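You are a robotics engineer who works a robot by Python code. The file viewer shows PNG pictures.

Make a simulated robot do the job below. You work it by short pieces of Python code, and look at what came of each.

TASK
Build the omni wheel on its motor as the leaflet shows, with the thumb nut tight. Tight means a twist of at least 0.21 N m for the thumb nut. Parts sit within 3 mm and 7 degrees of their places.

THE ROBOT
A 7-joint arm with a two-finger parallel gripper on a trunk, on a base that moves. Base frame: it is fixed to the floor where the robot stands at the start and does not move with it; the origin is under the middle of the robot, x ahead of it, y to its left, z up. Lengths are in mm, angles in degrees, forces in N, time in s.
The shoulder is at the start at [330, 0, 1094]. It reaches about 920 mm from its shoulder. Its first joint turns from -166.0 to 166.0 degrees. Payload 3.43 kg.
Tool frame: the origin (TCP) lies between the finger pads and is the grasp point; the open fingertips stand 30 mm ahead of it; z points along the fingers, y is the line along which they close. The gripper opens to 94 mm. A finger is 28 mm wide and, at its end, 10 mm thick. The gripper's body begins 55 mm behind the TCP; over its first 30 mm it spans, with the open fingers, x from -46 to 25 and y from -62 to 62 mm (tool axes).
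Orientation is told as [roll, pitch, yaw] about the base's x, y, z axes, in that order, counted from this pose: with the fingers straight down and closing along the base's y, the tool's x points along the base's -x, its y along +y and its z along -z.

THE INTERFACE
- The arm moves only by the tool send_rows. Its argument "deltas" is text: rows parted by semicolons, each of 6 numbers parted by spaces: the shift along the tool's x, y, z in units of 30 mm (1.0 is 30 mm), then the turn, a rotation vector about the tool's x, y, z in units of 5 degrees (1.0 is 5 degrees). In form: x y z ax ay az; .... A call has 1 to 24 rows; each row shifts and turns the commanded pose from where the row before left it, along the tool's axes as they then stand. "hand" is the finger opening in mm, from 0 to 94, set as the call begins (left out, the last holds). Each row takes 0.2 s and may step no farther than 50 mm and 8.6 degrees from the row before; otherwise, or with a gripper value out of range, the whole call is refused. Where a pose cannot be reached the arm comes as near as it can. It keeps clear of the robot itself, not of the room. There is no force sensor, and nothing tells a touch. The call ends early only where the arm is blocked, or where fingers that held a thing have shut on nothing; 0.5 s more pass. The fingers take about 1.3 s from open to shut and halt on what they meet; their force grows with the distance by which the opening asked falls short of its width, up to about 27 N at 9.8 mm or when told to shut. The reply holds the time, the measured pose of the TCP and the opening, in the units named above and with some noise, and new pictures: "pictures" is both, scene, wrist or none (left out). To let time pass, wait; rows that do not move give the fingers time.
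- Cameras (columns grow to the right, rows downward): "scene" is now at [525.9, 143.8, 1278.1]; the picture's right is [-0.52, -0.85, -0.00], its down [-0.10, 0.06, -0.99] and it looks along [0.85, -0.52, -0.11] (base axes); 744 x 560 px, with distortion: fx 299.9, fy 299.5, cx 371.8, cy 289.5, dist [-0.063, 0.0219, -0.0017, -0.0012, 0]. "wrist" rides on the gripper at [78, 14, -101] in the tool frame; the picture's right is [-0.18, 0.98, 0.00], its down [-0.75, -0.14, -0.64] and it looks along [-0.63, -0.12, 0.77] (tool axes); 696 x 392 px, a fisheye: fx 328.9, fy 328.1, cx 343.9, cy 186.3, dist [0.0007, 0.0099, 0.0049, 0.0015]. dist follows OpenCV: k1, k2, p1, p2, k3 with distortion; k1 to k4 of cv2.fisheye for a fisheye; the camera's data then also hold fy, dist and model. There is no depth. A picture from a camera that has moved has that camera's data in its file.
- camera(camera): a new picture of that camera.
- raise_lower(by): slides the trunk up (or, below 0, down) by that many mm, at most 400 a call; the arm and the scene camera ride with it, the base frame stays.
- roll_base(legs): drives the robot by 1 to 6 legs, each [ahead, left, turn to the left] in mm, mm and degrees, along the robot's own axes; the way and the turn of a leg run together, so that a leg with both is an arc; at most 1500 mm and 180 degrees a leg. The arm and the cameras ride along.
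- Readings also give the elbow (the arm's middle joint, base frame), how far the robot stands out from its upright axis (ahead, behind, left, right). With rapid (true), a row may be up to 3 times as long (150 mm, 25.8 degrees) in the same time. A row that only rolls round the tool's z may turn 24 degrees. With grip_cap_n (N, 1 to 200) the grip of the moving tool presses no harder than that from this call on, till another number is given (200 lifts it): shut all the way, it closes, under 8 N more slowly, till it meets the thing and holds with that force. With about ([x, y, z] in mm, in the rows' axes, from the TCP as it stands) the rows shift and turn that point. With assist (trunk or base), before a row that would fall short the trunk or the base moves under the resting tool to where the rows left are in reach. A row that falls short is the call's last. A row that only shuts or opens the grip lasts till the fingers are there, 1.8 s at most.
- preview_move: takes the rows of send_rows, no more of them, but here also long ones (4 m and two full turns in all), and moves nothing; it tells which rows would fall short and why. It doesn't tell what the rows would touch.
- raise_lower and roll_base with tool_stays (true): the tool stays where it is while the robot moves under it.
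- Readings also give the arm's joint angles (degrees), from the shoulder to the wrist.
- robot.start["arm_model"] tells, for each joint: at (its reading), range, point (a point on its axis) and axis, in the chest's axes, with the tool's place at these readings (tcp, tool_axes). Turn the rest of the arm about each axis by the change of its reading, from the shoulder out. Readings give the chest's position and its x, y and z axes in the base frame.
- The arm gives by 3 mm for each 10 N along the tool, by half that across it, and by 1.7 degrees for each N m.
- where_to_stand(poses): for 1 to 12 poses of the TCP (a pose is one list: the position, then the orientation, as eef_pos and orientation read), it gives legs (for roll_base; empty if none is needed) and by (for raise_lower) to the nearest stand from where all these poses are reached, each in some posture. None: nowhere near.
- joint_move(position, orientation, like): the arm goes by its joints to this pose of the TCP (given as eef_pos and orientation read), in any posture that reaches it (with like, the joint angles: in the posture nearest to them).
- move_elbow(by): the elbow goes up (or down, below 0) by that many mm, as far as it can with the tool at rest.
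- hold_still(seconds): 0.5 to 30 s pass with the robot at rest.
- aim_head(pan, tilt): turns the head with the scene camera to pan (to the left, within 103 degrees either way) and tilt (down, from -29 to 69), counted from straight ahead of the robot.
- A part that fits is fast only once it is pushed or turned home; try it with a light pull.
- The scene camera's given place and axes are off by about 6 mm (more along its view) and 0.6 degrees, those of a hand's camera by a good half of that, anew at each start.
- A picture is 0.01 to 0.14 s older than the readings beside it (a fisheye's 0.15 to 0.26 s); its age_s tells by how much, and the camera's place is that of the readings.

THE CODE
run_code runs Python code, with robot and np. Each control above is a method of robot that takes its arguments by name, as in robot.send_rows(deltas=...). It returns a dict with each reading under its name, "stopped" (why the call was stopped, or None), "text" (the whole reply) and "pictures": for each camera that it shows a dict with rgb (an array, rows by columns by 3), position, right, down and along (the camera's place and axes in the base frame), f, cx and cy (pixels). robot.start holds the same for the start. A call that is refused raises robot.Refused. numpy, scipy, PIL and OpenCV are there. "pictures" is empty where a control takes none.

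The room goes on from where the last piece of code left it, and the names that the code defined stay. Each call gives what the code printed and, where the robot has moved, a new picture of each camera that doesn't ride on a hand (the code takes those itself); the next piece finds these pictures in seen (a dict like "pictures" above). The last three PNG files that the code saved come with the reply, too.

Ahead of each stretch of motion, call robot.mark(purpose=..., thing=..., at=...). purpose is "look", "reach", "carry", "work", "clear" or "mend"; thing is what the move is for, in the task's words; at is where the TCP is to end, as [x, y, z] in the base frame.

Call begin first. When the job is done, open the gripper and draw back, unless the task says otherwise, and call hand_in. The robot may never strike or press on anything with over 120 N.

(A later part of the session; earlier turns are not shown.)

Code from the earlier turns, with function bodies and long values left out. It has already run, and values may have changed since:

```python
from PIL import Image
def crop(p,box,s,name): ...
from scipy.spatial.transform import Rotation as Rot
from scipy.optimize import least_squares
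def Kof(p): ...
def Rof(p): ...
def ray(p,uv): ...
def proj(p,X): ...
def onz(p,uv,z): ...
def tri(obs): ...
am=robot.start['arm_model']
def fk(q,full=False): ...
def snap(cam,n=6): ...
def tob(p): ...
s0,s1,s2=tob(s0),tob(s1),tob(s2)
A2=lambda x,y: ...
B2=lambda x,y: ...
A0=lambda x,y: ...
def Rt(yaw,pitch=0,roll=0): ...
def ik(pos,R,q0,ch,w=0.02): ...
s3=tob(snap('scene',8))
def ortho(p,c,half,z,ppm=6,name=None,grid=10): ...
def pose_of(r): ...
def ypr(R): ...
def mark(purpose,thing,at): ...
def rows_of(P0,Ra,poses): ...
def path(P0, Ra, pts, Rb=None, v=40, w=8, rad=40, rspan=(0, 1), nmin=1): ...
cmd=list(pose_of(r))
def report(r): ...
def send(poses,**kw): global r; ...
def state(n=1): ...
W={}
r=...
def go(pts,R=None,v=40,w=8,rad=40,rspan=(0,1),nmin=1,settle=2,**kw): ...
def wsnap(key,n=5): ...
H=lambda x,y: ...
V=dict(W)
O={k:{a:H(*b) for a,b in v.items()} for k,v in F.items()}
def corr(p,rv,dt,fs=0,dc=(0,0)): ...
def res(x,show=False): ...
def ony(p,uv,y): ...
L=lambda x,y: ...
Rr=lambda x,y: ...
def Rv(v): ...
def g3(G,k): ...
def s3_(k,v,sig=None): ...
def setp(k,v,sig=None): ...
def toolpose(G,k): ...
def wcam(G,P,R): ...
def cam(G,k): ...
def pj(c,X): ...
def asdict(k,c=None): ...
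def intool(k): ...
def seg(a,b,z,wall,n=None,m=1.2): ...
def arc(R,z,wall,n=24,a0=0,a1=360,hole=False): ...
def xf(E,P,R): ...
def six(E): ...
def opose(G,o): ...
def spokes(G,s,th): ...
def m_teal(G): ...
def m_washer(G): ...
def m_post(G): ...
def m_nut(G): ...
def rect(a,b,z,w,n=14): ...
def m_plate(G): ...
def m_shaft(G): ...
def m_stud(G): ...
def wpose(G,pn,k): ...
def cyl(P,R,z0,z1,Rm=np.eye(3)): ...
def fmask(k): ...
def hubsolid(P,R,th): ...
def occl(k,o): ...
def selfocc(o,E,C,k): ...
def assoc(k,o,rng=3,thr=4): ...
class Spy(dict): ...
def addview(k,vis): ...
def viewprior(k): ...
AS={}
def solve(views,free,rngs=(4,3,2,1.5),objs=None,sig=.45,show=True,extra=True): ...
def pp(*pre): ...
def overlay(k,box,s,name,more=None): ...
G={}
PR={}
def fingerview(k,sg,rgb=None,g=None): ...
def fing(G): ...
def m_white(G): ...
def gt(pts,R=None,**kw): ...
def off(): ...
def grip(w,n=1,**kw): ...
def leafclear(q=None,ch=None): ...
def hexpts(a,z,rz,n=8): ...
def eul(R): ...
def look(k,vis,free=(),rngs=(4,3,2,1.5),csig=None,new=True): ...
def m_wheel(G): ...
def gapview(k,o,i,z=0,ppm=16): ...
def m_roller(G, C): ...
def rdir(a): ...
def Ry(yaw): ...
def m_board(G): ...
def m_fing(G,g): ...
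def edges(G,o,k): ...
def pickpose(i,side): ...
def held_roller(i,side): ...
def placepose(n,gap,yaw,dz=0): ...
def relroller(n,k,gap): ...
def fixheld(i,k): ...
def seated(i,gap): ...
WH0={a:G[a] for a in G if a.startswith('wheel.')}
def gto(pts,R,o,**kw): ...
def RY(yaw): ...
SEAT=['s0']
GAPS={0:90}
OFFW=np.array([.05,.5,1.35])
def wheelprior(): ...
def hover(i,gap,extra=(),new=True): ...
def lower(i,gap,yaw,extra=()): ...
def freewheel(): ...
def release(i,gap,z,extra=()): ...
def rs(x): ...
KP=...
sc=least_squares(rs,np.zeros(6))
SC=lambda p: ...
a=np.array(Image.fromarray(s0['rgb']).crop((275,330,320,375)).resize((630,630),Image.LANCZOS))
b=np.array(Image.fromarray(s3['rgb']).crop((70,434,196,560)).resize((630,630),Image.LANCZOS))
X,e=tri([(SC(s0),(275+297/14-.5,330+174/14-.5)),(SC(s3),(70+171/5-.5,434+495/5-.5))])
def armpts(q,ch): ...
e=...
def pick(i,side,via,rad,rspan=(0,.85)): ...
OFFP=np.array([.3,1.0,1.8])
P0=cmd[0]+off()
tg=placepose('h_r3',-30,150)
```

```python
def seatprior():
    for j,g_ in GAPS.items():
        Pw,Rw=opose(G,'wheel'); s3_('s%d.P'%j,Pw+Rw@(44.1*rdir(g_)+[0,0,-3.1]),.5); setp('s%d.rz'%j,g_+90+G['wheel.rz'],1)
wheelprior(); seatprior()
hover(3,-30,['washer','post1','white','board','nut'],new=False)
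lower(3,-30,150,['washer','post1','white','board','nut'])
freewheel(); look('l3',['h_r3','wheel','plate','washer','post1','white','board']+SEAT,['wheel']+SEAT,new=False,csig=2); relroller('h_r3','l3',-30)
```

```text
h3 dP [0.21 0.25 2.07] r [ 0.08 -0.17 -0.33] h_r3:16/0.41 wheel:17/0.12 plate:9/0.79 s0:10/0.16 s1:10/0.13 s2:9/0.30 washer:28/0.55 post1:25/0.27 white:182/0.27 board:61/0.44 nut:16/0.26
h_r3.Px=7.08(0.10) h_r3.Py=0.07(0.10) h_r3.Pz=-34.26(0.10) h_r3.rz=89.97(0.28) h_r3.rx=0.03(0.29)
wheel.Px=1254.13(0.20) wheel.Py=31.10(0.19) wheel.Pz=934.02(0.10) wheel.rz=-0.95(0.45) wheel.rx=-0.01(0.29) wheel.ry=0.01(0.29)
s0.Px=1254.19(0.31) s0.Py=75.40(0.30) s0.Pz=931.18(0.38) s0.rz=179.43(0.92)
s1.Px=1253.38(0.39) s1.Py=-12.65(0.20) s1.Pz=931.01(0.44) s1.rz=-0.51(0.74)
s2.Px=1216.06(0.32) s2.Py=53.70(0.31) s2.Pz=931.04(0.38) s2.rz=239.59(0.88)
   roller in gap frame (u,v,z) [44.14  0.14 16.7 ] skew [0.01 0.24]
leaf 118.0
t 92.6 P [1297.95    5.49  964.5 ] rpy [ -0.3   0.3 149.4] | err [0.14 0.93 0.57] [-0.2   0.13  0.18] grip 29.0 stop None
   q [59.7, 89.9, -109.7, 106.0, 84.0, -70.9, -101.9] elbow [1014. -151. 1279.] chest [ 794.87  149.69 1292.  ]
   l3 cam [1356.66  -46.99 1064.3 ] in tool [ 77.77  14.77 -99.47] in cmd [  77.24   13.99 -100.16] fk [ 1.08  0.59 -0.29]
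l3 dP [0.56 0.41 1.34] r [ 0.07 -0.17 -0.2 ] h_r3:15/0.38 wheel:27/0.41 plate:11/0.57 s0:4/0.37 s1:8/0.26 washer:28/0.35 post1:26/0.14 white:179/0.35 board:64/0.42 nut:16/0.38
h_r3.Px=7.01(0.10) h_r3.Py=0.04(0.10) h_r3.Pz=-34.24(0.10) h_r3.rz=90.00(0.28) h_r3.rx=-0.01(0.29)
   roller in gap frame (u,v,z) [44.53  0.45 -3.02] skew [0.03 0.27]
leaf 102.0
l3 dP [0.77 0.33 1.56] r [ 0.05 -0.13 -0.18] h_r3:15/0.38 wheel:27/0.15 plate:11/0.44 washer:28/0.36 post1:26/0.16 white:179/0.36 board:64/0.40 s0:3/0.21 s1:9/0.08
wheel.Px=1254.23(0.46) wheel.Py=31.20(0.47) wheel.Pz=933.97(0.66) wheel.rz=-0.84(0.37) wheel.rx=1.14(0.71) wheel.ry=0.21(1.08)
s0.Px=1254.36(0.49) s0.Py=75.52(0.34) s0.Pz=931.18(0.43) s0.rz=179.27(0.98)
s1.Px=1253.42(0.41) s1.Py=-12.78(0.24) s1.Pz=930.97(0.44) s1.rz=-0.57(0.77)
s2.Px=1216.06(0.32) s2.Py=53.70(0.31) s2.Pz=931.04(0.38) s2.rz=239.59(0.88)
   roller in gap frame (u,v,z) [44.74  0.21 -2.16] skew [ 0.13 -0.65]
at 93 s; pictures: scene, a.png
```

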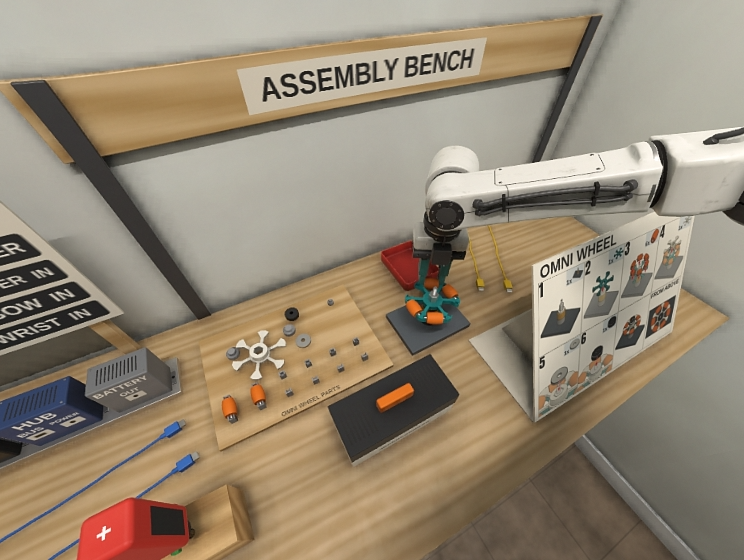

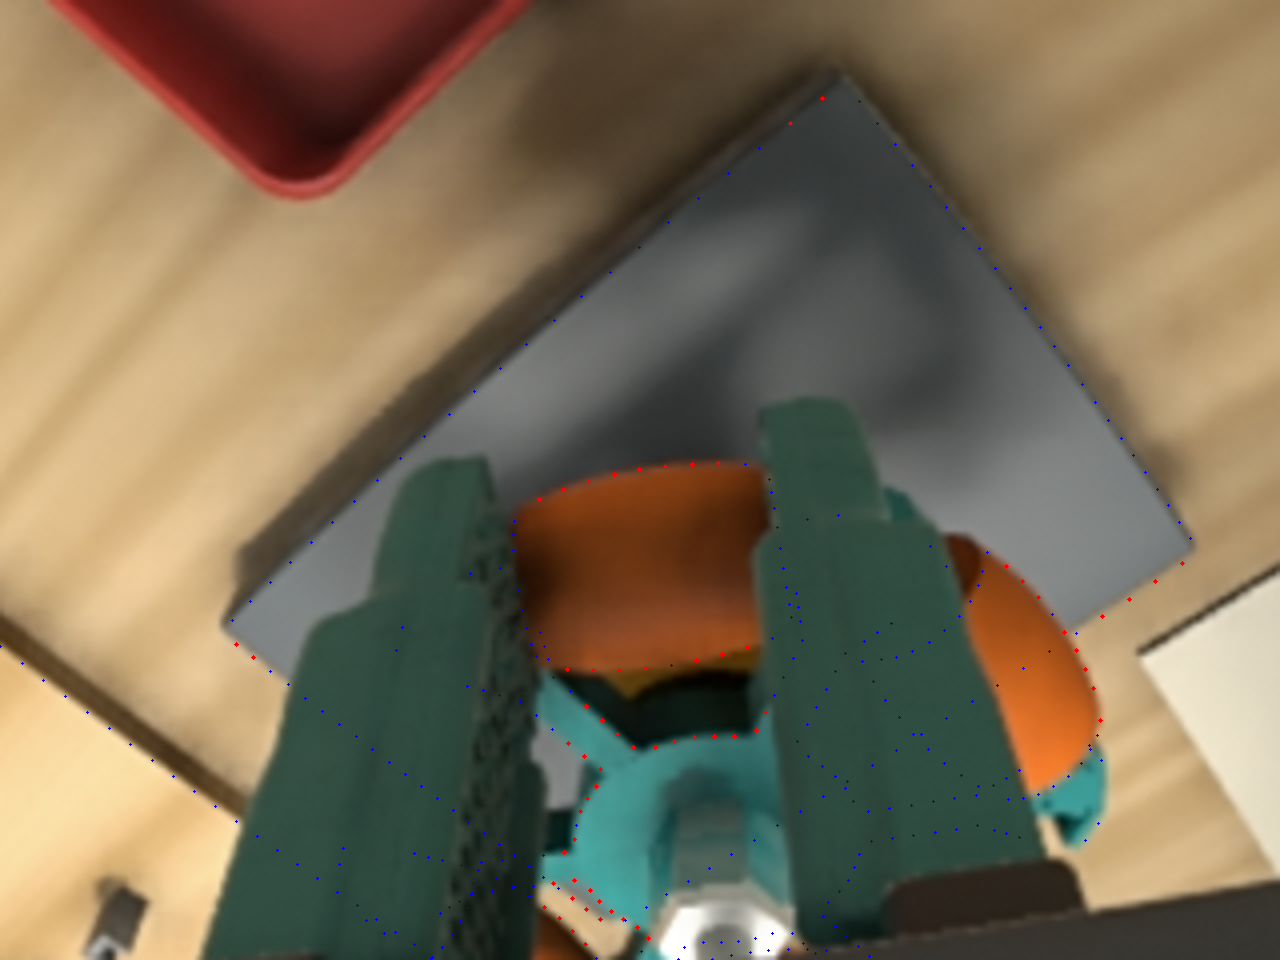

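```python
STAT=['washer','post1','white','board']
def release(i,gap,z,extra=()):
    P0=cmd[0]+off(); mark('clear','roller %d'%(i+1),(P0[0],P0[1],z))
    grip(34); gt((P0[0],P0[1],z),v=25,settle=3)
    rz=G['wheel.rz']; wheelprior(); G['wheel.rz']=rz; seatprior(); SEAT.append(seated(i,gap)); GAPS[i]=gap; freewheel()
    look('u%d'%i,SEAT+['wheel','plate']+list(extra),SEAT+['wheel'])
    for j,g_ in GAPS.items():
        if len(AS['u%d'%i,'s%d'%j][0])>10: print(j,end=''); relroller('s%d'%j,'u%d'%i,g_)
    overlay('u%d'%i,(180,0,500,240),4,'b.png'); WH0.update({a:G[a] for a in ('wheel.rz',)})
    if abs(G['s%d.Pz'%i]-930.9)>1.8: raise RuntimeError('not seated?')
release(3,-30,1012,STAT)
tg=pickpose(4,1)
pick(4,1,[(tg[0],tg[1],1025)],[(300,100)],rspan=(0,.85))
wheelprior(); seatprior()
P0=cmd[0]+off(); tg=placepose('h_r4',210,210); mark('carry','roller 5',tg)
gto([(P0[0],P0[1],1028),(tg[0],tg[1],1030),tg+[0,0,19]],RY(210+G['wheel.rz']),OFFW,v=38,w=8.4,rad=[(110,160),(35,25)],rspan=(.1,.92))
hover(4,210,['stud'])
```

```text
t 93.5 P [1298.76    5.47  964.8 ] rpy [ -0.3   0.3 149.4] | err [0.94 0.91 0.87] [-0.2   0.13  0.18] grip 34.0 stop None
   q [59.7, 90.0, -109.6, 106.0, 84.1, -71.0, -101.9] elbow [1010. -152. 1277.] chest [ 794.87  149.69 1292.  ]
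t 94.9 P [1296.91    4.04 1011.1 ] rpy [ -0.3   0.2 149.4] | err [-0.9  -0.52  0.66] [-0.2   0.03  0.18] grip 34.0 stop None
   q [60.8, 94.4, -105.9, 108.2, 89.0, -73.4, -102.3] elbow [1008. -156. 1310.] chest [ 794.87  149.69 1291.5 ]
   u3 cam [1356.36  -49.41 1112.3 ] in tool [  78.73   15.21 -101.01] in cmd [  78.23   16.22 -101.66] fk [1.36 0.13 0.4 ]
u3 dP [ 0.15 -0.75  1.7 ] r [ 0.06 -0.14 -0.15] s0:16/0.23 s1:9/0.11 s2:36/0.43 s3:36/0.17 wheel:47/0.22 plate:10/1.09 washer:28/0.42 post1:24/0.26 white:189/0.30 board:63/0.36
s0.Px=1254.22(0.30) s0.Py=75.29(0.29) s0.Pz=931.17(0.39) s0.rz=179.30(0.88)
s1.Px=1253.77(0.33) s1.Py=-12.55(0.21) s1.Pz=930.75(0.46) s1.rz=-0.16(0.61)
s2.Px=1216.11(0.30) s2.Py=53.56(0.26) s2.Pz=931.22(0.36) s2.rz=239.26(0.69)
s3.Px=1293.02(0.28) s3.Py=8.65(0.28) s3.Pz=931.91(0.65) s3.rz=59.13(0.55)
wheel.Px=1254.67(0.38) wheel.Py=30.91(0.34) wheel.Pz=934.12(0.66) wheel.rz=-0.68(0.29) wheel.rx=0.30(0.61) wheel.ry=-0.75(0.61)
0   roller in gap frame (u,v,z) [44.35  1.02 -3.18] skew [0.02 0.74]
2   roller in gap frame (u,v,z) [44.74  0.23 -2.52] skew [0.06 0.64]
3   roller in gap frame (u,v,z) [44.31  0.39 -2.6 ] skew [ 0.19 -0.64]
t 98.8 P [1251.9   409.91  907.5 ] rpy [-0.1 -0.1 90.8] | err [-0.98  0.21  1.69] [ 0.1  -0.1   0.25] grip 39.8 stop None
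   q [14.0, 79.4, -109.3, 100.6, 75.4, -73.4, -0.1] elbow [1155.   94. 1215.] chest [ 794.02  149.58 1295.6 ]
   p4 cam [1240.08  331.6  1007.3 ] in tool [ 77.97  12.73 -99.96] in cmd [  77.98   13.19 -101.54] fk [ 0.44  0.06 -0.04]
p4 dP [0.53 0.81 1.51] r [ 0.13  0.18 -0.02] r4:36/0.22 r5:22/0.61 board:48/0.39 white:197/0.35
r4.Px=1253.27(0.08) r4.Py=403.63(0.08) r4.Pz=873.21(0.04) r4.rz=0.42(0.40)
   pick err [-0.21  0.12  0.3 ]
t 99.6 P [1252.12  409.92  907.2 ] rpy [-0.1 -0.1 90.8] | err [-0.76  0.22  1.39] [ 0.1  -0.1   0.25] grip 28.9 stop None
   q [14.0, 79.4, -109.3, 100.6, 75.4, -73.4, -0.2] elbow [1156.   97. 1216.] chest [ 794.07  149.49 1295.6 ]
   g4 cam [1240.3  331.6 1007. ] in tool [ 77.97  12.73 -99.96] in cmd [  77.98   12.97 -101.24] fk [ 0.26 -0.04  0.26]
g4 dP [0.72 0.81 1.27] r [ 0.13  0.18 -0.02] h_r4:20/0.12 r5:16/0.49 board:51/0.42 white:200/0.33
h_r4.Px=-7.03(0.26) h_r4.Py=0.10(0.14) h_r4.Pz=-33.65(0.50) h_r4.rz=90.23(0.55) h_r4.rx=-0.00(0.89)
   held [ -6.95   0.4  -33.85]
h_r4.Px=-6.93(0.08) h_r4.Py=0.05(0.07) h_r4.Pz=-33.85(0.10) h_r4.rz=90.04(0.26) h_r4.rx=-0.02(0.29)
t 104.1 P [1209.99    5.84  983.6 ] rpy [   0.5    0.2 -150.7] | err [0.62 0.18 1.06] [ 0.4   0.03 -0.02] grip 28.9 stop None
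   q [70.1, 94.8, -112.3, 125.0, 80.5, -69.1, -153.6] elbow [ 952. -187. 1311.] chest [ 795.23  149.65 1293.7 ]
   h4 cam [1283.74   31.8  1083.9 ] in tool [ 77.36  14.32 -99.91] in cmd [  77.95   13.8  -101.1 ] fk [ 1.05  0.88 -0.7 ]
h4 dP [-0.02 -0.11  1.19] r [-0.34 -0.09 -0.03] h_r4:19/0.29 wheel:51/0.19 plate:11/0.29 s0:15/0.25 s1:36/0.26 s2:36/0.26 stud:16/0.43
h_r4.Px=-6.79(0.08) h_r4.Py=0.04(0.08) h_r4.Pz=-33.87(0.10) h_r4.rz=90.00(0.26) h_r4.rx=0.00(0.29)
wheel.Px=1253.76(0.09) wheel.Py=31.17(0.08) wheel.Pz=934.06(0.10) wheel.rz=-0.38(0.13) wheel.rx=0.09(0.25) wheel.ry=-0.01(0.26)
s0.Px=1253.39(0.18) s0.Py=75.26(0.18) s0.Pz=931.16(0.45) s0.rz=179.35(0.76)
s1.Px=1253.23(0.12) s1.Py=-12.49(0.12) s1.Pz=931.01(0.34) s1.rz=-0.29(0.38)
s2.Px=1215.18(0.17) s2.Py=53.41(0.11) s2.Pz=930.72(0.35) s2.rz=239.50(0.43)
s3.Px=1291.77(0.28) s3.Py=8.55(0.28) s3.Pz=930.84(0.65) s3.rz=59.32(0.55)
   roller in gap frame (u,v,z) [44.41  0.65 15.85] skew [0.33 0.51]
leaf 93.0
at 104 s; pictures: scene, b.png, a.png
```

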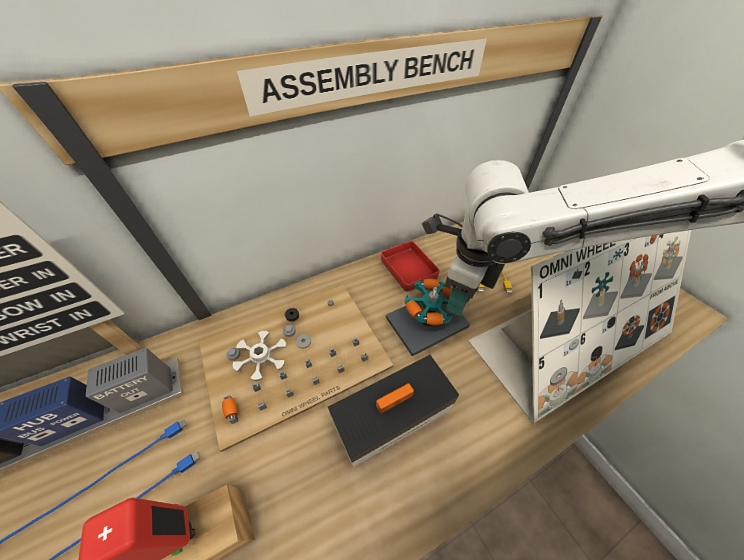

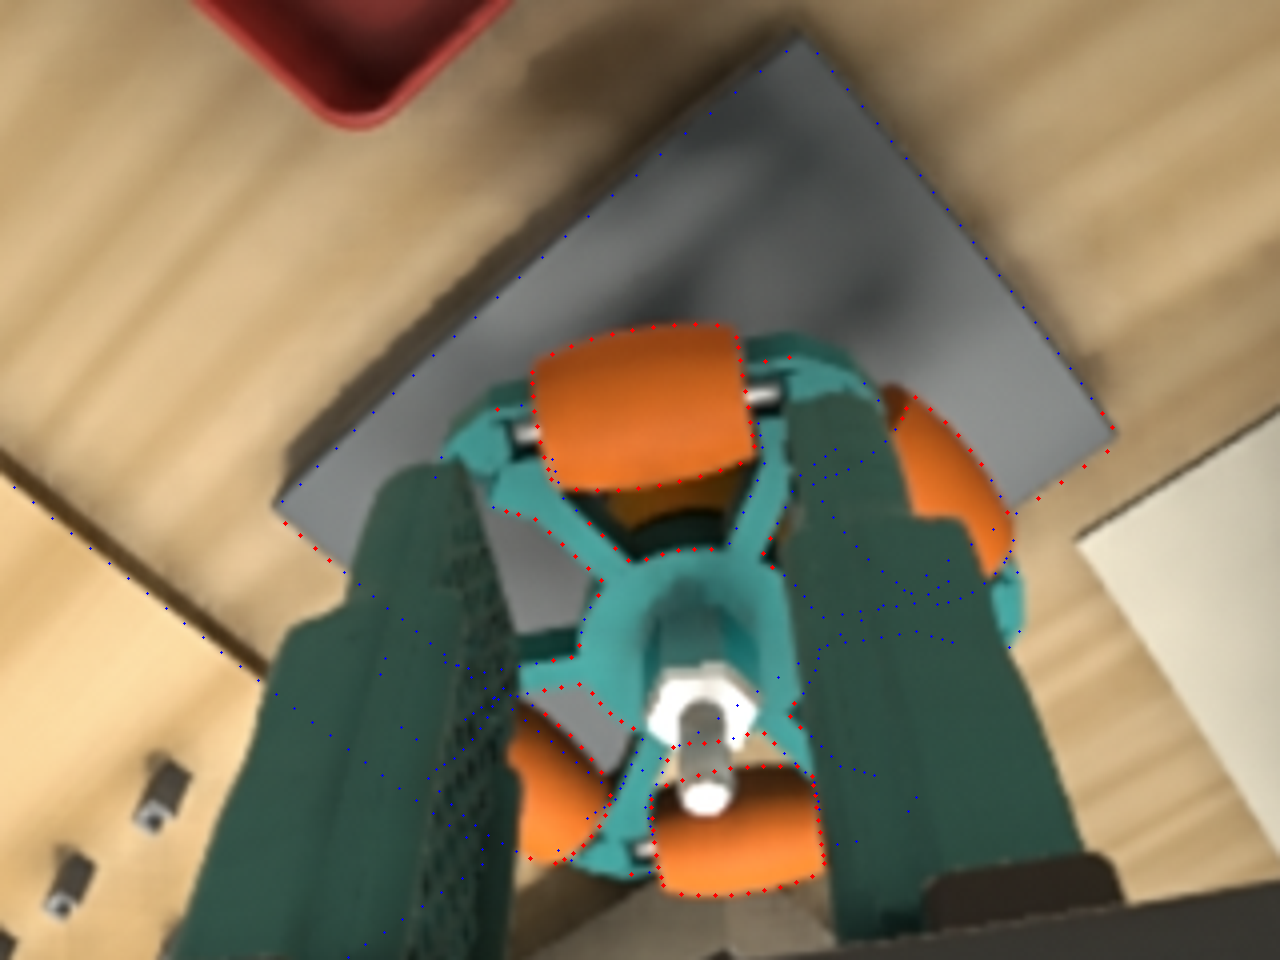

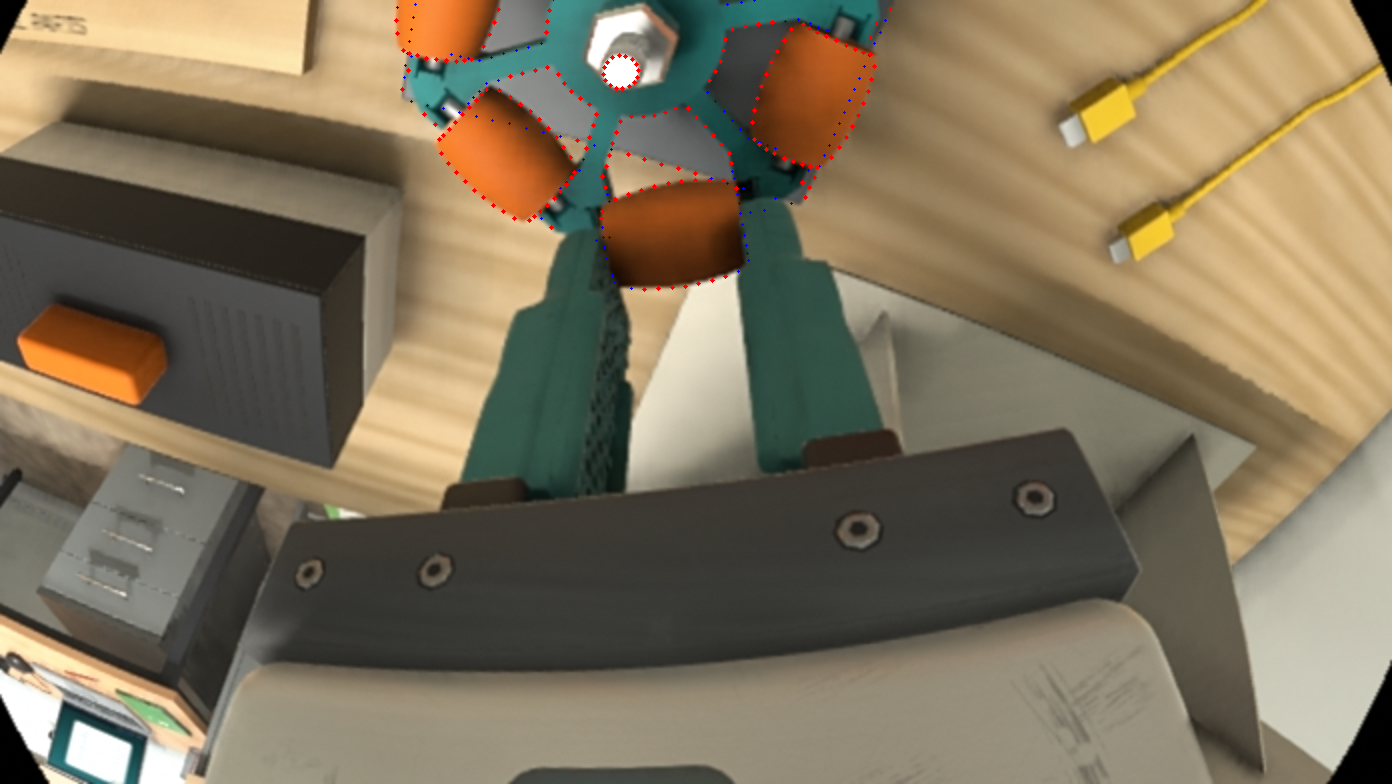

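```python
def lower(i,gap,yaw,extra=()):
    n='h_r%d'%i; k='h%d'%i; Pw,Rw=opose(G,'wheel'); X=Pw+Rv([0,0,G['wheel.rz']])@(44.1*rdir(gap))+[0,0,-3]
    d=X-wpose(G,n,k)[0]; d[:2]*=.85; d[2]+=off()[2]-1.4+max(0,33.8+G[n+'.Pz']); tg=cmd[0]+d
    dy=(yaw+G['wheel.rz']-ypr(toolpose(G,k)[1])[2]+180)%360-180; print('   corr',d,dy)
    go([tg+[0,0,14],tg],Rv([0,0,.6*dy])@cmd[1],v=5,rad=3,rspan=(0,.3))
    freewheel()
    for j in GAPS: PR['s%d.Pz'%j]=(931,3)
    look('l%d'%i,[n,'wheel','plate']+SEAT+list(extra),[n,'wheel']+SEAT,csig=2); relroller(n,'l%d'%i,gap); print('leaf',leafclear())
    overlay('l%d'%i,(180,0,500,240),4,'a.png')
lower(4,210,210,['stud'])
```

```text
corr [ -0.04   0.63 -19.02] 0.32282442330597405
t 105.8 P [1209.75    6.5   964.6 ] rpy [   0.2    0.2 -150.4] | err [0.42 0.21 1.08] [0.1  0.03 0.08] grip 28.9 stop None
   q [69.8, 92.9, -114.2, 124.1, 78.0, -68.3, -153.7] elbow [ 955. -186. 1295.] chest [ 795.23  149.65 1293.7 ]
   l4 cam [1284.04   32.3  1064.2 ] in tool [ 77.68  14.61 -99.28] in cmd [  78.13   14.34 -100.42] fk [0.99 0.85 0.2 ]
l4 dP [-0.41  0.39  1.02] r [-0.04 -0.1   0.08] h_r4:18/0.36 wheel:46/0.21 plate:4/0.33 s0:16/0.34 s1:36/0.28 s2:36/0.22 stud:16/0.42
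h_r4.Px=-6.79(0.09) h_r4.Py=0.03(0.09) h_r4.Pz=-33.87(0.10) h_r4.rz=90.06(0.27) h_r4.rx=-0.00(0.29)
wheel.Px=1253.72(0.16) wheel.Py=31.17(0.09) wheel.Pz=933.89(0.45) wheel.rz=-0.53(0.15) wheel.rx=0.31(0.37) wheel.ry=-0.01(0.48)
s0.Px=1253.65(0.30) s0.Py=75.12(0.26) s0.Pz=931.50(0.82) s0.rz=179.34(0.76)
s1.Px=1253.12(0.17) s1.Py=-12.60(0.14) s1.Pz=930.45(0.52) s1.rz=-0.45(0.35)
s2.Px=1215.11(0.21) s2.Py=53.55(0.11) s2.Pz=930.38(0.50) s2.rz=239.50(0.40)
s3.Px=1291.77(0.28) s3.Py=8.55(0.28) s3.Pz=930.84(0.65) s3.rz=59.32(0.55)
   roller in gap frame (u,v,z) [44.13 -0.59 -3.07] skew [-0.18  0.44]
leaf 77.0
at 106 s; pictures: scene, a.png
```

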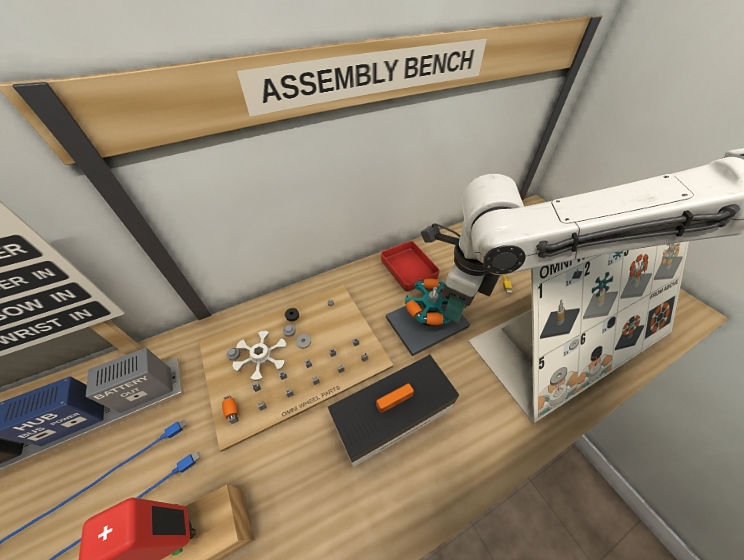

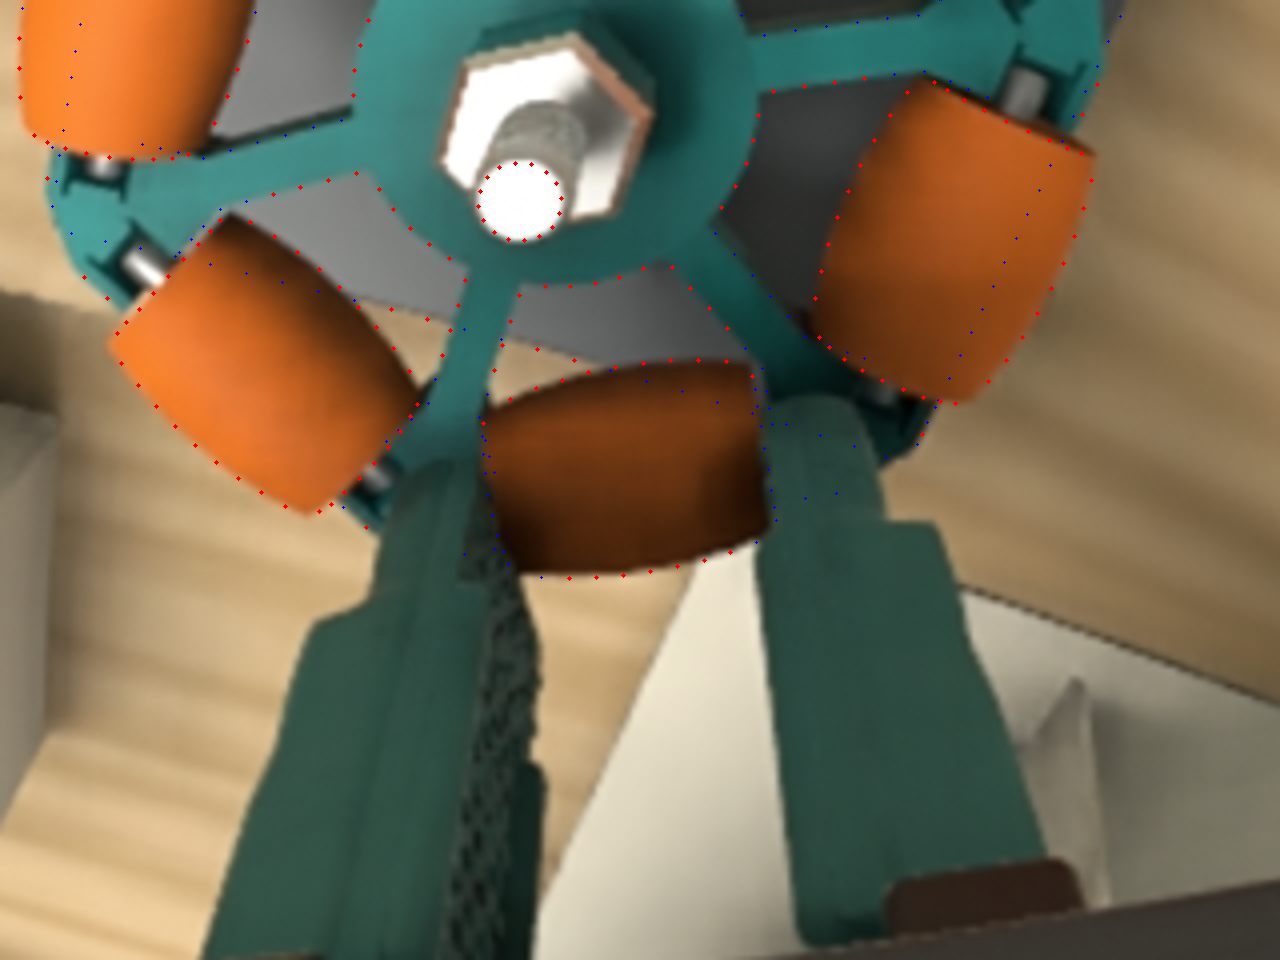

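```python
release(4,210,1008,['stud'])
PR['r5.Py']=(G['r4.Py']+52,.3); PR['r5.Pz']=(G['r4.Pz'],.08)
solve(['p4'],lambda a:a.startswith('r5.'),rngs=(3,2,1.5)); pp('r5')
tg=pickpose(5,1)
pick(5,1,[(tg[0],tg[1],1030)],[(340,105)],rspan=(0,.9))
wheelprior(); seatprior()
P0=cmd[0]+off(); tg=placepose('h_r5',30,30); mark('carry','roller 6',tg)
gto([(P0[0],P0[1],1020),(tg[0],tg[1],1022),tg+[0,0,19]],RY(30+G['wheel.rz']),OFFW,v=38,w=8.4,rad=[(105,160),(40,20)],rspan=(.3,.9),settle=3)
hover(5,30,['stud']+STAT)
```

```text
t 106.7 P [1209.89    6.46  964.3 ] rpy [   0.2    0.2 -150.4] | err [0.56 0.17 0.78] [0.1  0.03 0.08] grip 34.1 stop None
   q [69.8, 92.8, -114.2, 124.0, 78.0, -68.3, -153.7] elbow [ 955. -186. 1295.] chest [ 795.23  149.65 1293.7 ]
t 107.8 P [1209.59    5.74 1007.9 ] rpy [   0.2    0.2 -150.4] | err [ 0.26 -0.55  0.92] [0.1  0.03 0.08] grip 34.1 stop None
   q [70.7, 97.4, -109.6, 126.2, 84.0, -69.7, -154.3] elbow [ 949. -188. 1329.] chest [ 795.23  149.65 1294.  ]
   u4 cam [1283.67   32.56 1109.2 ] in tool [  78.01   13.63 -100.98] in cmd [  77.94   13.94 -101.96] fk [1.52 1.44 0.18]
u4 dP [-0.1   0.15  1.51] r [-0.08 -0.11  0.12] s0:12/0.26 s1:36/0.18 s2:35/0.29 s4:36/0.27 wheel:46/0.15 plate:12/0.11 stud:16/0.18
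s0.Px=1254.16(0.17) s0.Py=75.38(0.21) s0.Pz=930.99(0.47) s0.rz=179.16(0.79)
s1.Px=1252.41(0.12) s1.Py=-12.41(0.13) s1.Pz=931.24(0.38) s1.rz=-1.28(0.45)
s2.Px=1215.61(0.17) s2.Py=54.17(0.11) s2.Pz=930.74(0.39) s2.rz=238.77(0.47)
s3.Px=1291.83(0.28) s3.Py=8.65(0.28) s3.Pz=930.84(0.65) s3.rz=59.47(0.55)
s4.Px=1214.37(0.26) s4.Py=10.28(0.12) s4.Pz=929.69(0.66) s4.rz=298.70(0.51)
wheel.Px=1253.69(0.14) wheel.Py=31.18(0.11) wheel.Pz=934.08(0.47) wheel.rz=-1.75(0.18) wheel.rx=0.37(0.53) wheel.ry=-0.18(0.61)
0   roller in gap frame (u,v,z) [44.18  0.88 -3.37] skew [-0.9   0.17]
1   roller in gap frame (u,v,z) [43.63  0.04 -2.56] skew [-0.47 -0.17]
2   roller in gap frame (u,v,z) [44.48  0.51 -3.36] skew [-0.52  0.41]
4   roller in gap frame (u,v,z) [44.56 -0.18 -4.13] skew [-0.45  0.24]
p4 dP [0.53 0.81 1.51] r [ 0.13  0.18 -0.02] r4:36/0.23 r5:36/0.22 board:49/0.42 white:197/0.35
r5.Px=1252.86(0.08) r5.Py=455.85(0.09) r5.Pz=873.22(0.04) r5.rz=0.59(0.52)
t 112.1 P [1252.04  463.1   906.6 ] rpy [-0.4  0.  90.7] | err [-0.45  1.25  0.78] [-0.2  -0.    0.15] grip 39.8 stop None
   q [6.6, 77.0, -105.6, 94.1, 75.1, -75.8, 0.4] elbow [1156.  145. 1197.] chest [ 795.22  149.88 1293.8 ]
   p5 cam [1237.45  384.9  1007.9 ] in tool [  78.02   14.84 -101.41] in cmd [  76.81   15.43 -102.13] fk [ 0.19  0.12 -0.31]
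p5 dP [-0.17  1.2   1.28] r [ 0.01 -0.14  0.04] r5:35/0.29 board:47/0.48 white:111/0.37
r5.Px=1252.80(0.09) r5.Py=455.67(0.10) r5.Pz=873.22(0.04) r5.rz=0.32(0.42)
   pick err [ 0.41 -0.38  0.52]
t 112.9 P [1251.82  463.1   906.6 ] rpy [-0.2  0.  90.7] | err [-0.68  1.25  0.78] [-0.   -0.    0.15] grip 29.1 stop None
   q [6.6, 77.0, -105.6, 94.0, 75.2, -75.8, 0.4] elbow [1156.  145. 1197.] chest [ 795.22  149.88 1293.8 ]
   g5 cam [1237.4   384.99 1007.9 ] in tool [  77.93   15.02 -101.35] in cmd [  76.72   15.47 -102.13] fk [ 0.71 -0.19 -0.52]
g5 dP [-0.11  1.33  1.4 ] r [ 0.02  0.01 -0.  ] h_r5:21/0.19 board:48/0.46 white:111/0.35
h_r5.Px=-7.45(0.25) h_r5.Py=0.06(0.15) h_r5.Pz=-33.70(0.50) h_r5.rz=89.94(0.56) h_r5.rx=-0.00(0.86)
   held [ -7.53  -0.23 -34.  ]
h_r5.Px=-7.32(0.08) h_r5.Py=0.04(0.07) h_r5.Pz=-33.99(0.10) h_r5.rz=89.97(0.26) h_r5.rx=0.01(0.29)
t 116.8 P [1299.45   54.65  984.2 ] rpy [-0.3 -0.2 28.5] | err [ 0.42 -0.15  1.52] [-0.21 -0.02  0.25] grip 29.1 stop None
   q [57.6, 84.6, -102.4, 109.3, 80.4, -80.0, 24.6] elbow [1024. -140. 1249.] chest [ 795.23  149.65 1293.2 ]
   h5 cam [1223.34   30.15 1083.4 ] in tool [ 78.23  14.27 -99.55] in cmd [  78.03   13.94 -100.98] fk [ 0.69  0.74 -0.52]
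h5 dP [ 0.65 -0.49  1.69] r [-0.13 -0.15  0.18] h_r5:21/0.18 wheel:50/0.17 plate:9/0.26 s0:36/0.21 s1:14/0.13 s3:36/0.16 stud:16/0.30 washer:28/0.27 post1:23/0.18 white:191/0.17 board:75/0.18
h_r5.Px=-7.25(0.08) h_r5.Py=0.02(0.07) h_r5.Pz=-34.00(0.10) h_r5.rz=89.99(0.26) h_r5.rx=-0.00(0.29)
wheel.Px=1253.74(0.08) wheel.Py=31.25(0.08) wheel.Pz=934.05(0.10) wheel.rz=-1.74(0.12) wheel.rx=-0.02(0.25) wheel.ry=-0.04(0.27)
s0.Px=1254.48(0.10) s0.Py=75.33(0.12) s0.Pz=931.05(0.33) s0.rz=178.12(0.37)
s1.Px=1252.66(0.17) s1.Py=-12.57(0.19) s1.Pz=930.83(0.45) s1.rz=-1.48(0.77)
s2.Px=1216.34(0.17) s2.Py=54.25(0.11) s2.Pz=931.04(0.39) s2.rz=238.25(0.47)
s3.Px=1291.43(0.16) s3.Py=8.27(0.10) s3.Pz=931.16(0.33) s3.rz=57.95(0.42)
s4.Px=1215.00(0.26) s4.Py=10.17(0.12) s4.Pz=931.05(0.66) s4.rz=298.25(0.51)
   roller in gap frame (u,v,z) [44.28 -1.61 16.26] skew [-0.16 -0.25]
leaf 103.0
at 117 s; pictures: scene, b.png, a.png
```

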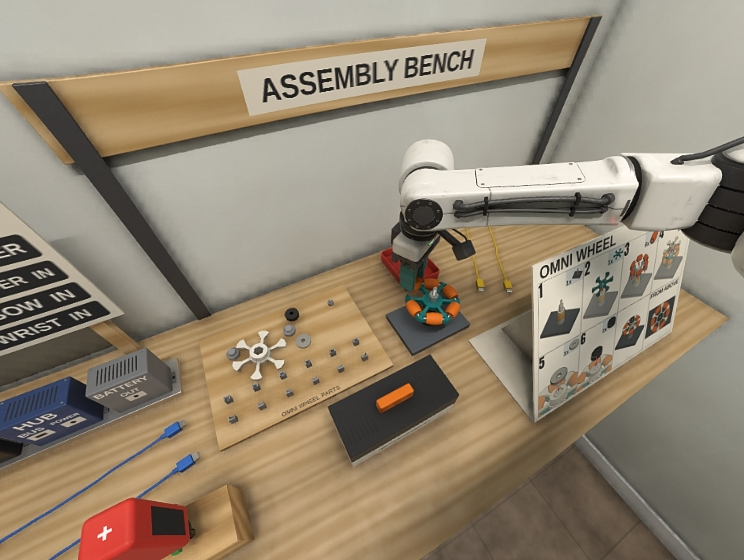

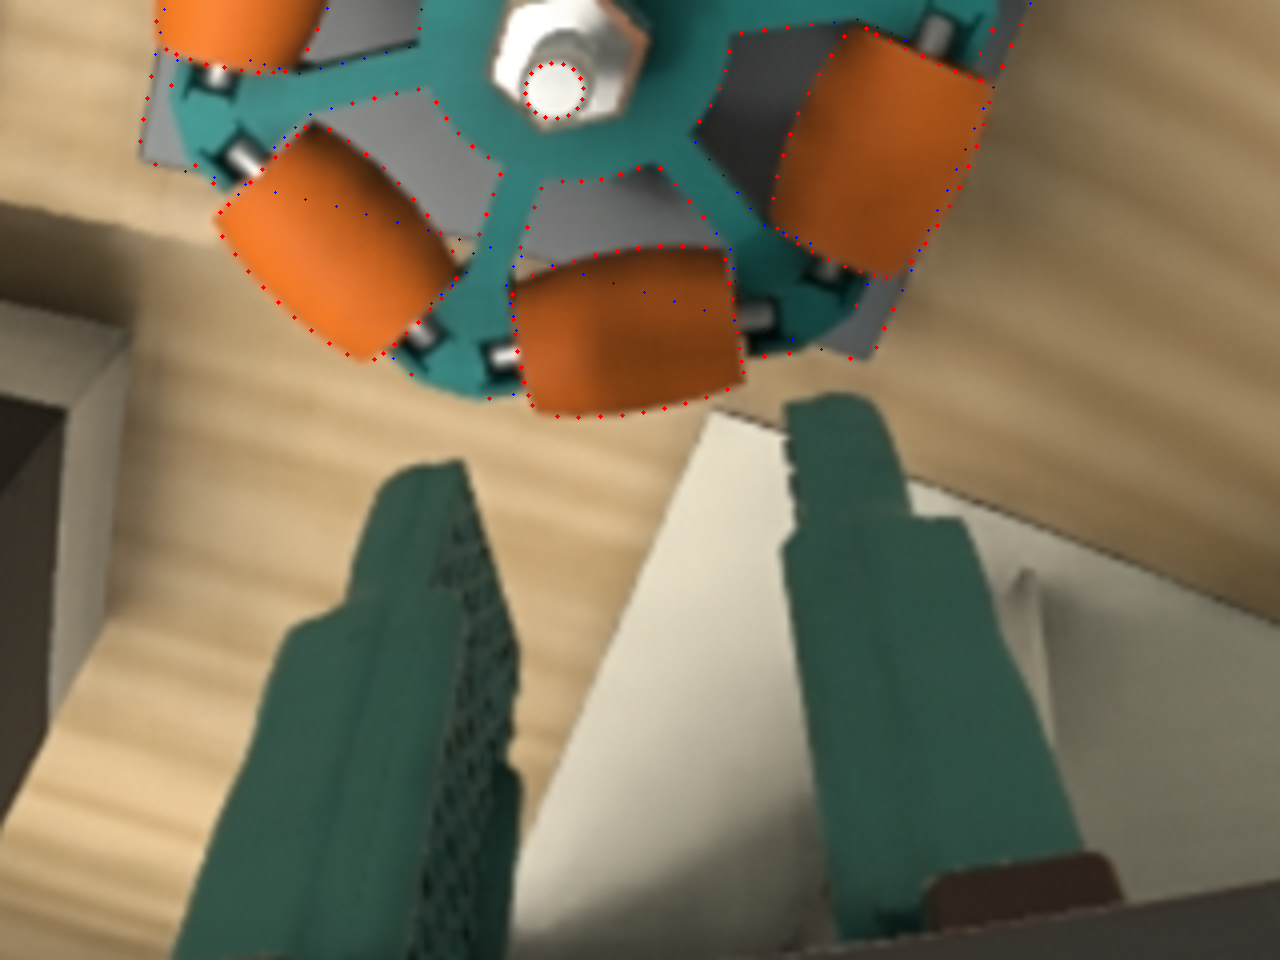

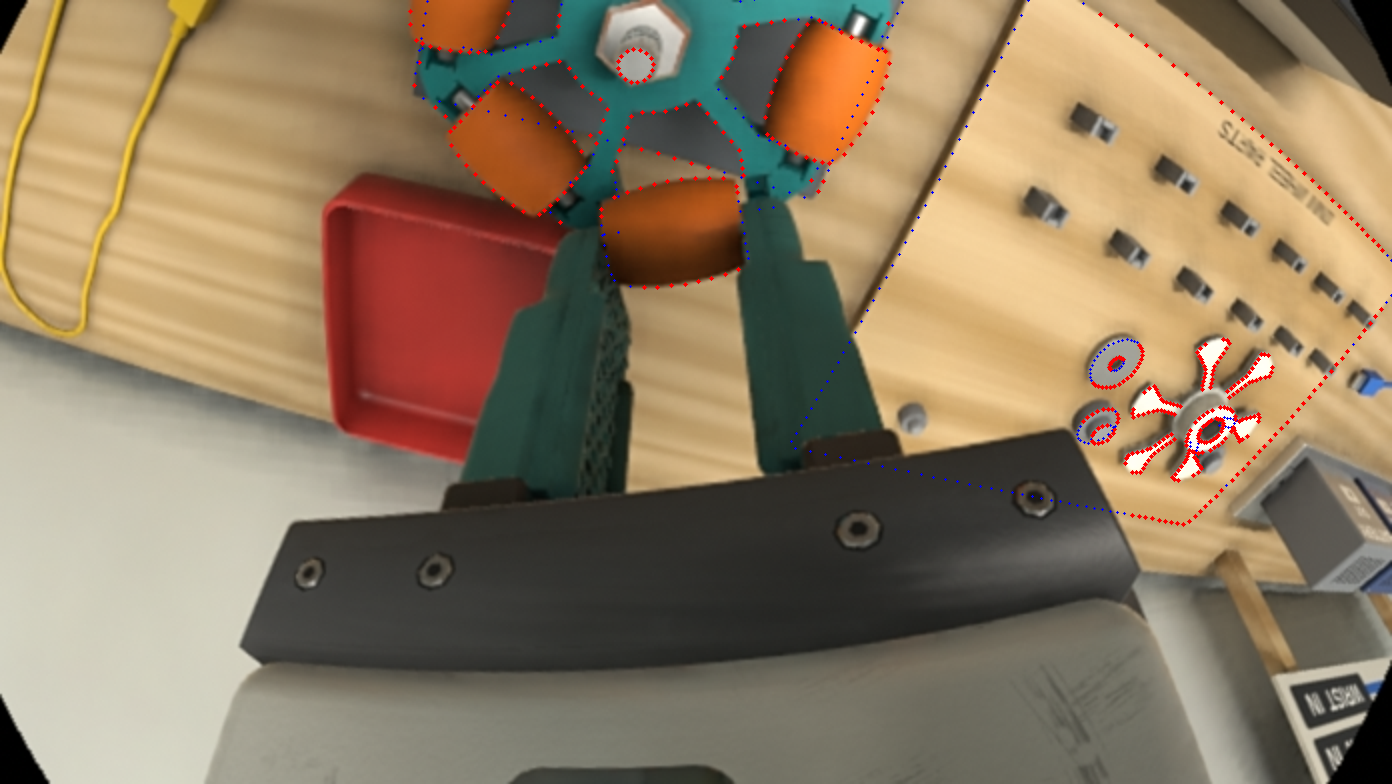

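```python
def lower(i,gap,yaw,extra=(),gain=.7):
    n='h_r%d'%i; k='h%d'%i; Pw,Rw=opose(G,'wheel'); X=Pw+Rv([0,0,G['wheel.rz']])@(44.1*rdir(gap))+[0,0,-3]
    d=X-wpose(G,n,k)[0]; d[:2]*=gain; d[2]+=off()[2]-1.4+max(0,33.8+G[n+'.Pz']); tg=cmd[0]+d
    dy=(yaw+G['wheel.rz']-ypr(toolpose(G,k)[1])[2]+180)%360-180; print('   corr',d,dy)
    go([tg+[0,0,14],tg],Rv([0,0,.6*dy])@cmd[1],v=5,rad=3,rspan=(0,.3))
    freewheel()
    for j in GAPS: PR['s%d.Pz'%j]=(931,3)
    look('l%d'%i,[n,'wheel','plate']+SEAT+list(extra),[n,'wheel']+SEAT,csig=2); relroller(n,'l%d'%i,gap); print('leaf',leafclear())
    overlay('l%d'%i,(180,0,500,240),4,'a.png')
lower(5,30,30,['stud']+STAT)
```

```text
corr [ -0.64   0.93 -19.  ] -0.17688302910363518
t 118.5 P [1298.45   55.03  964.7 ] rpy [-0.3 -0.2 28.5] | err [ 0.07 -0.7   1.02] [-0.21 -0.02  0.35] grip 29.1 stop None
   q [57.2, 82.9, -103.9, 108.2, 78.4, -79.1, 24.5] elbow [1026. -140. 1235.] chest [ 795.23  149.65 1293.2 ]
   l5 cam [1224.45   30.63 1065.2 ] in tool [  76.33   13.34 -100.84] in cmd [  76.73   12.58 -101.78] fk [2.12 1.08 0.29]
l5 dP [1.05 0.24 1.7 ] r [-0.15 -0.09  0.29] h_r5:20/0.22 wheel:45/0.10 plate:4/0.07 s0:36/0.16 s1:16/0.06 s3:35/0.21 stud:15/0.12 washer:28/0.28 post1:23/0.26 white:191/0.19 board:67/0.15
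h_r5.Px=-7.22(0.08) h_r5.Py=0.04(0.08) h_r5.Pz=-34.00(0.10) h_r5.rz=89.96(0.26) h_r5.rx=-0.01(0.29)
wheel.Px=1253.81(0.11) wheel.Py=31.31(0.08) wheel.Pz=934.30(0.31) wheel.rz=-1.57(0.15) wheel.rx=0.05(0.44) wheel.ry=0.19(0.50)
s0.Px=1254.51(0.11) s0.Py=75.40(0.12) s0.Pz=931.19(0.36) s0.rz=178.28(0.34)
s1.Px=1252.96(0.27) s1.Py=-12.54(0.25) s1.Pz=930.44(0.75) s1.rz=-1.51(0.74)
s2.Px=1216.34(0.17) s2.Py=54.25(0.11) s2.Pz=931.04(0.39) s2.rz=238.25(0.47)
s3.Px=1291.43(0.19) s3.Py=8.45(0.09) s3.Pz=931.56(0.39) s3.rz=58.04(0.42)
s4.Px=1215.00(0.26) s4.Py=10.17(0.12) s4.Pz=931.05(0.66) s4.rz=298.25(0.51)
   roller in gap frame (u,v,z) [44.76 -0.16 -2.83] skew [ 0.04 -0.41]
leaf 88.0
at 119 s; pictures: scene, a.png
```

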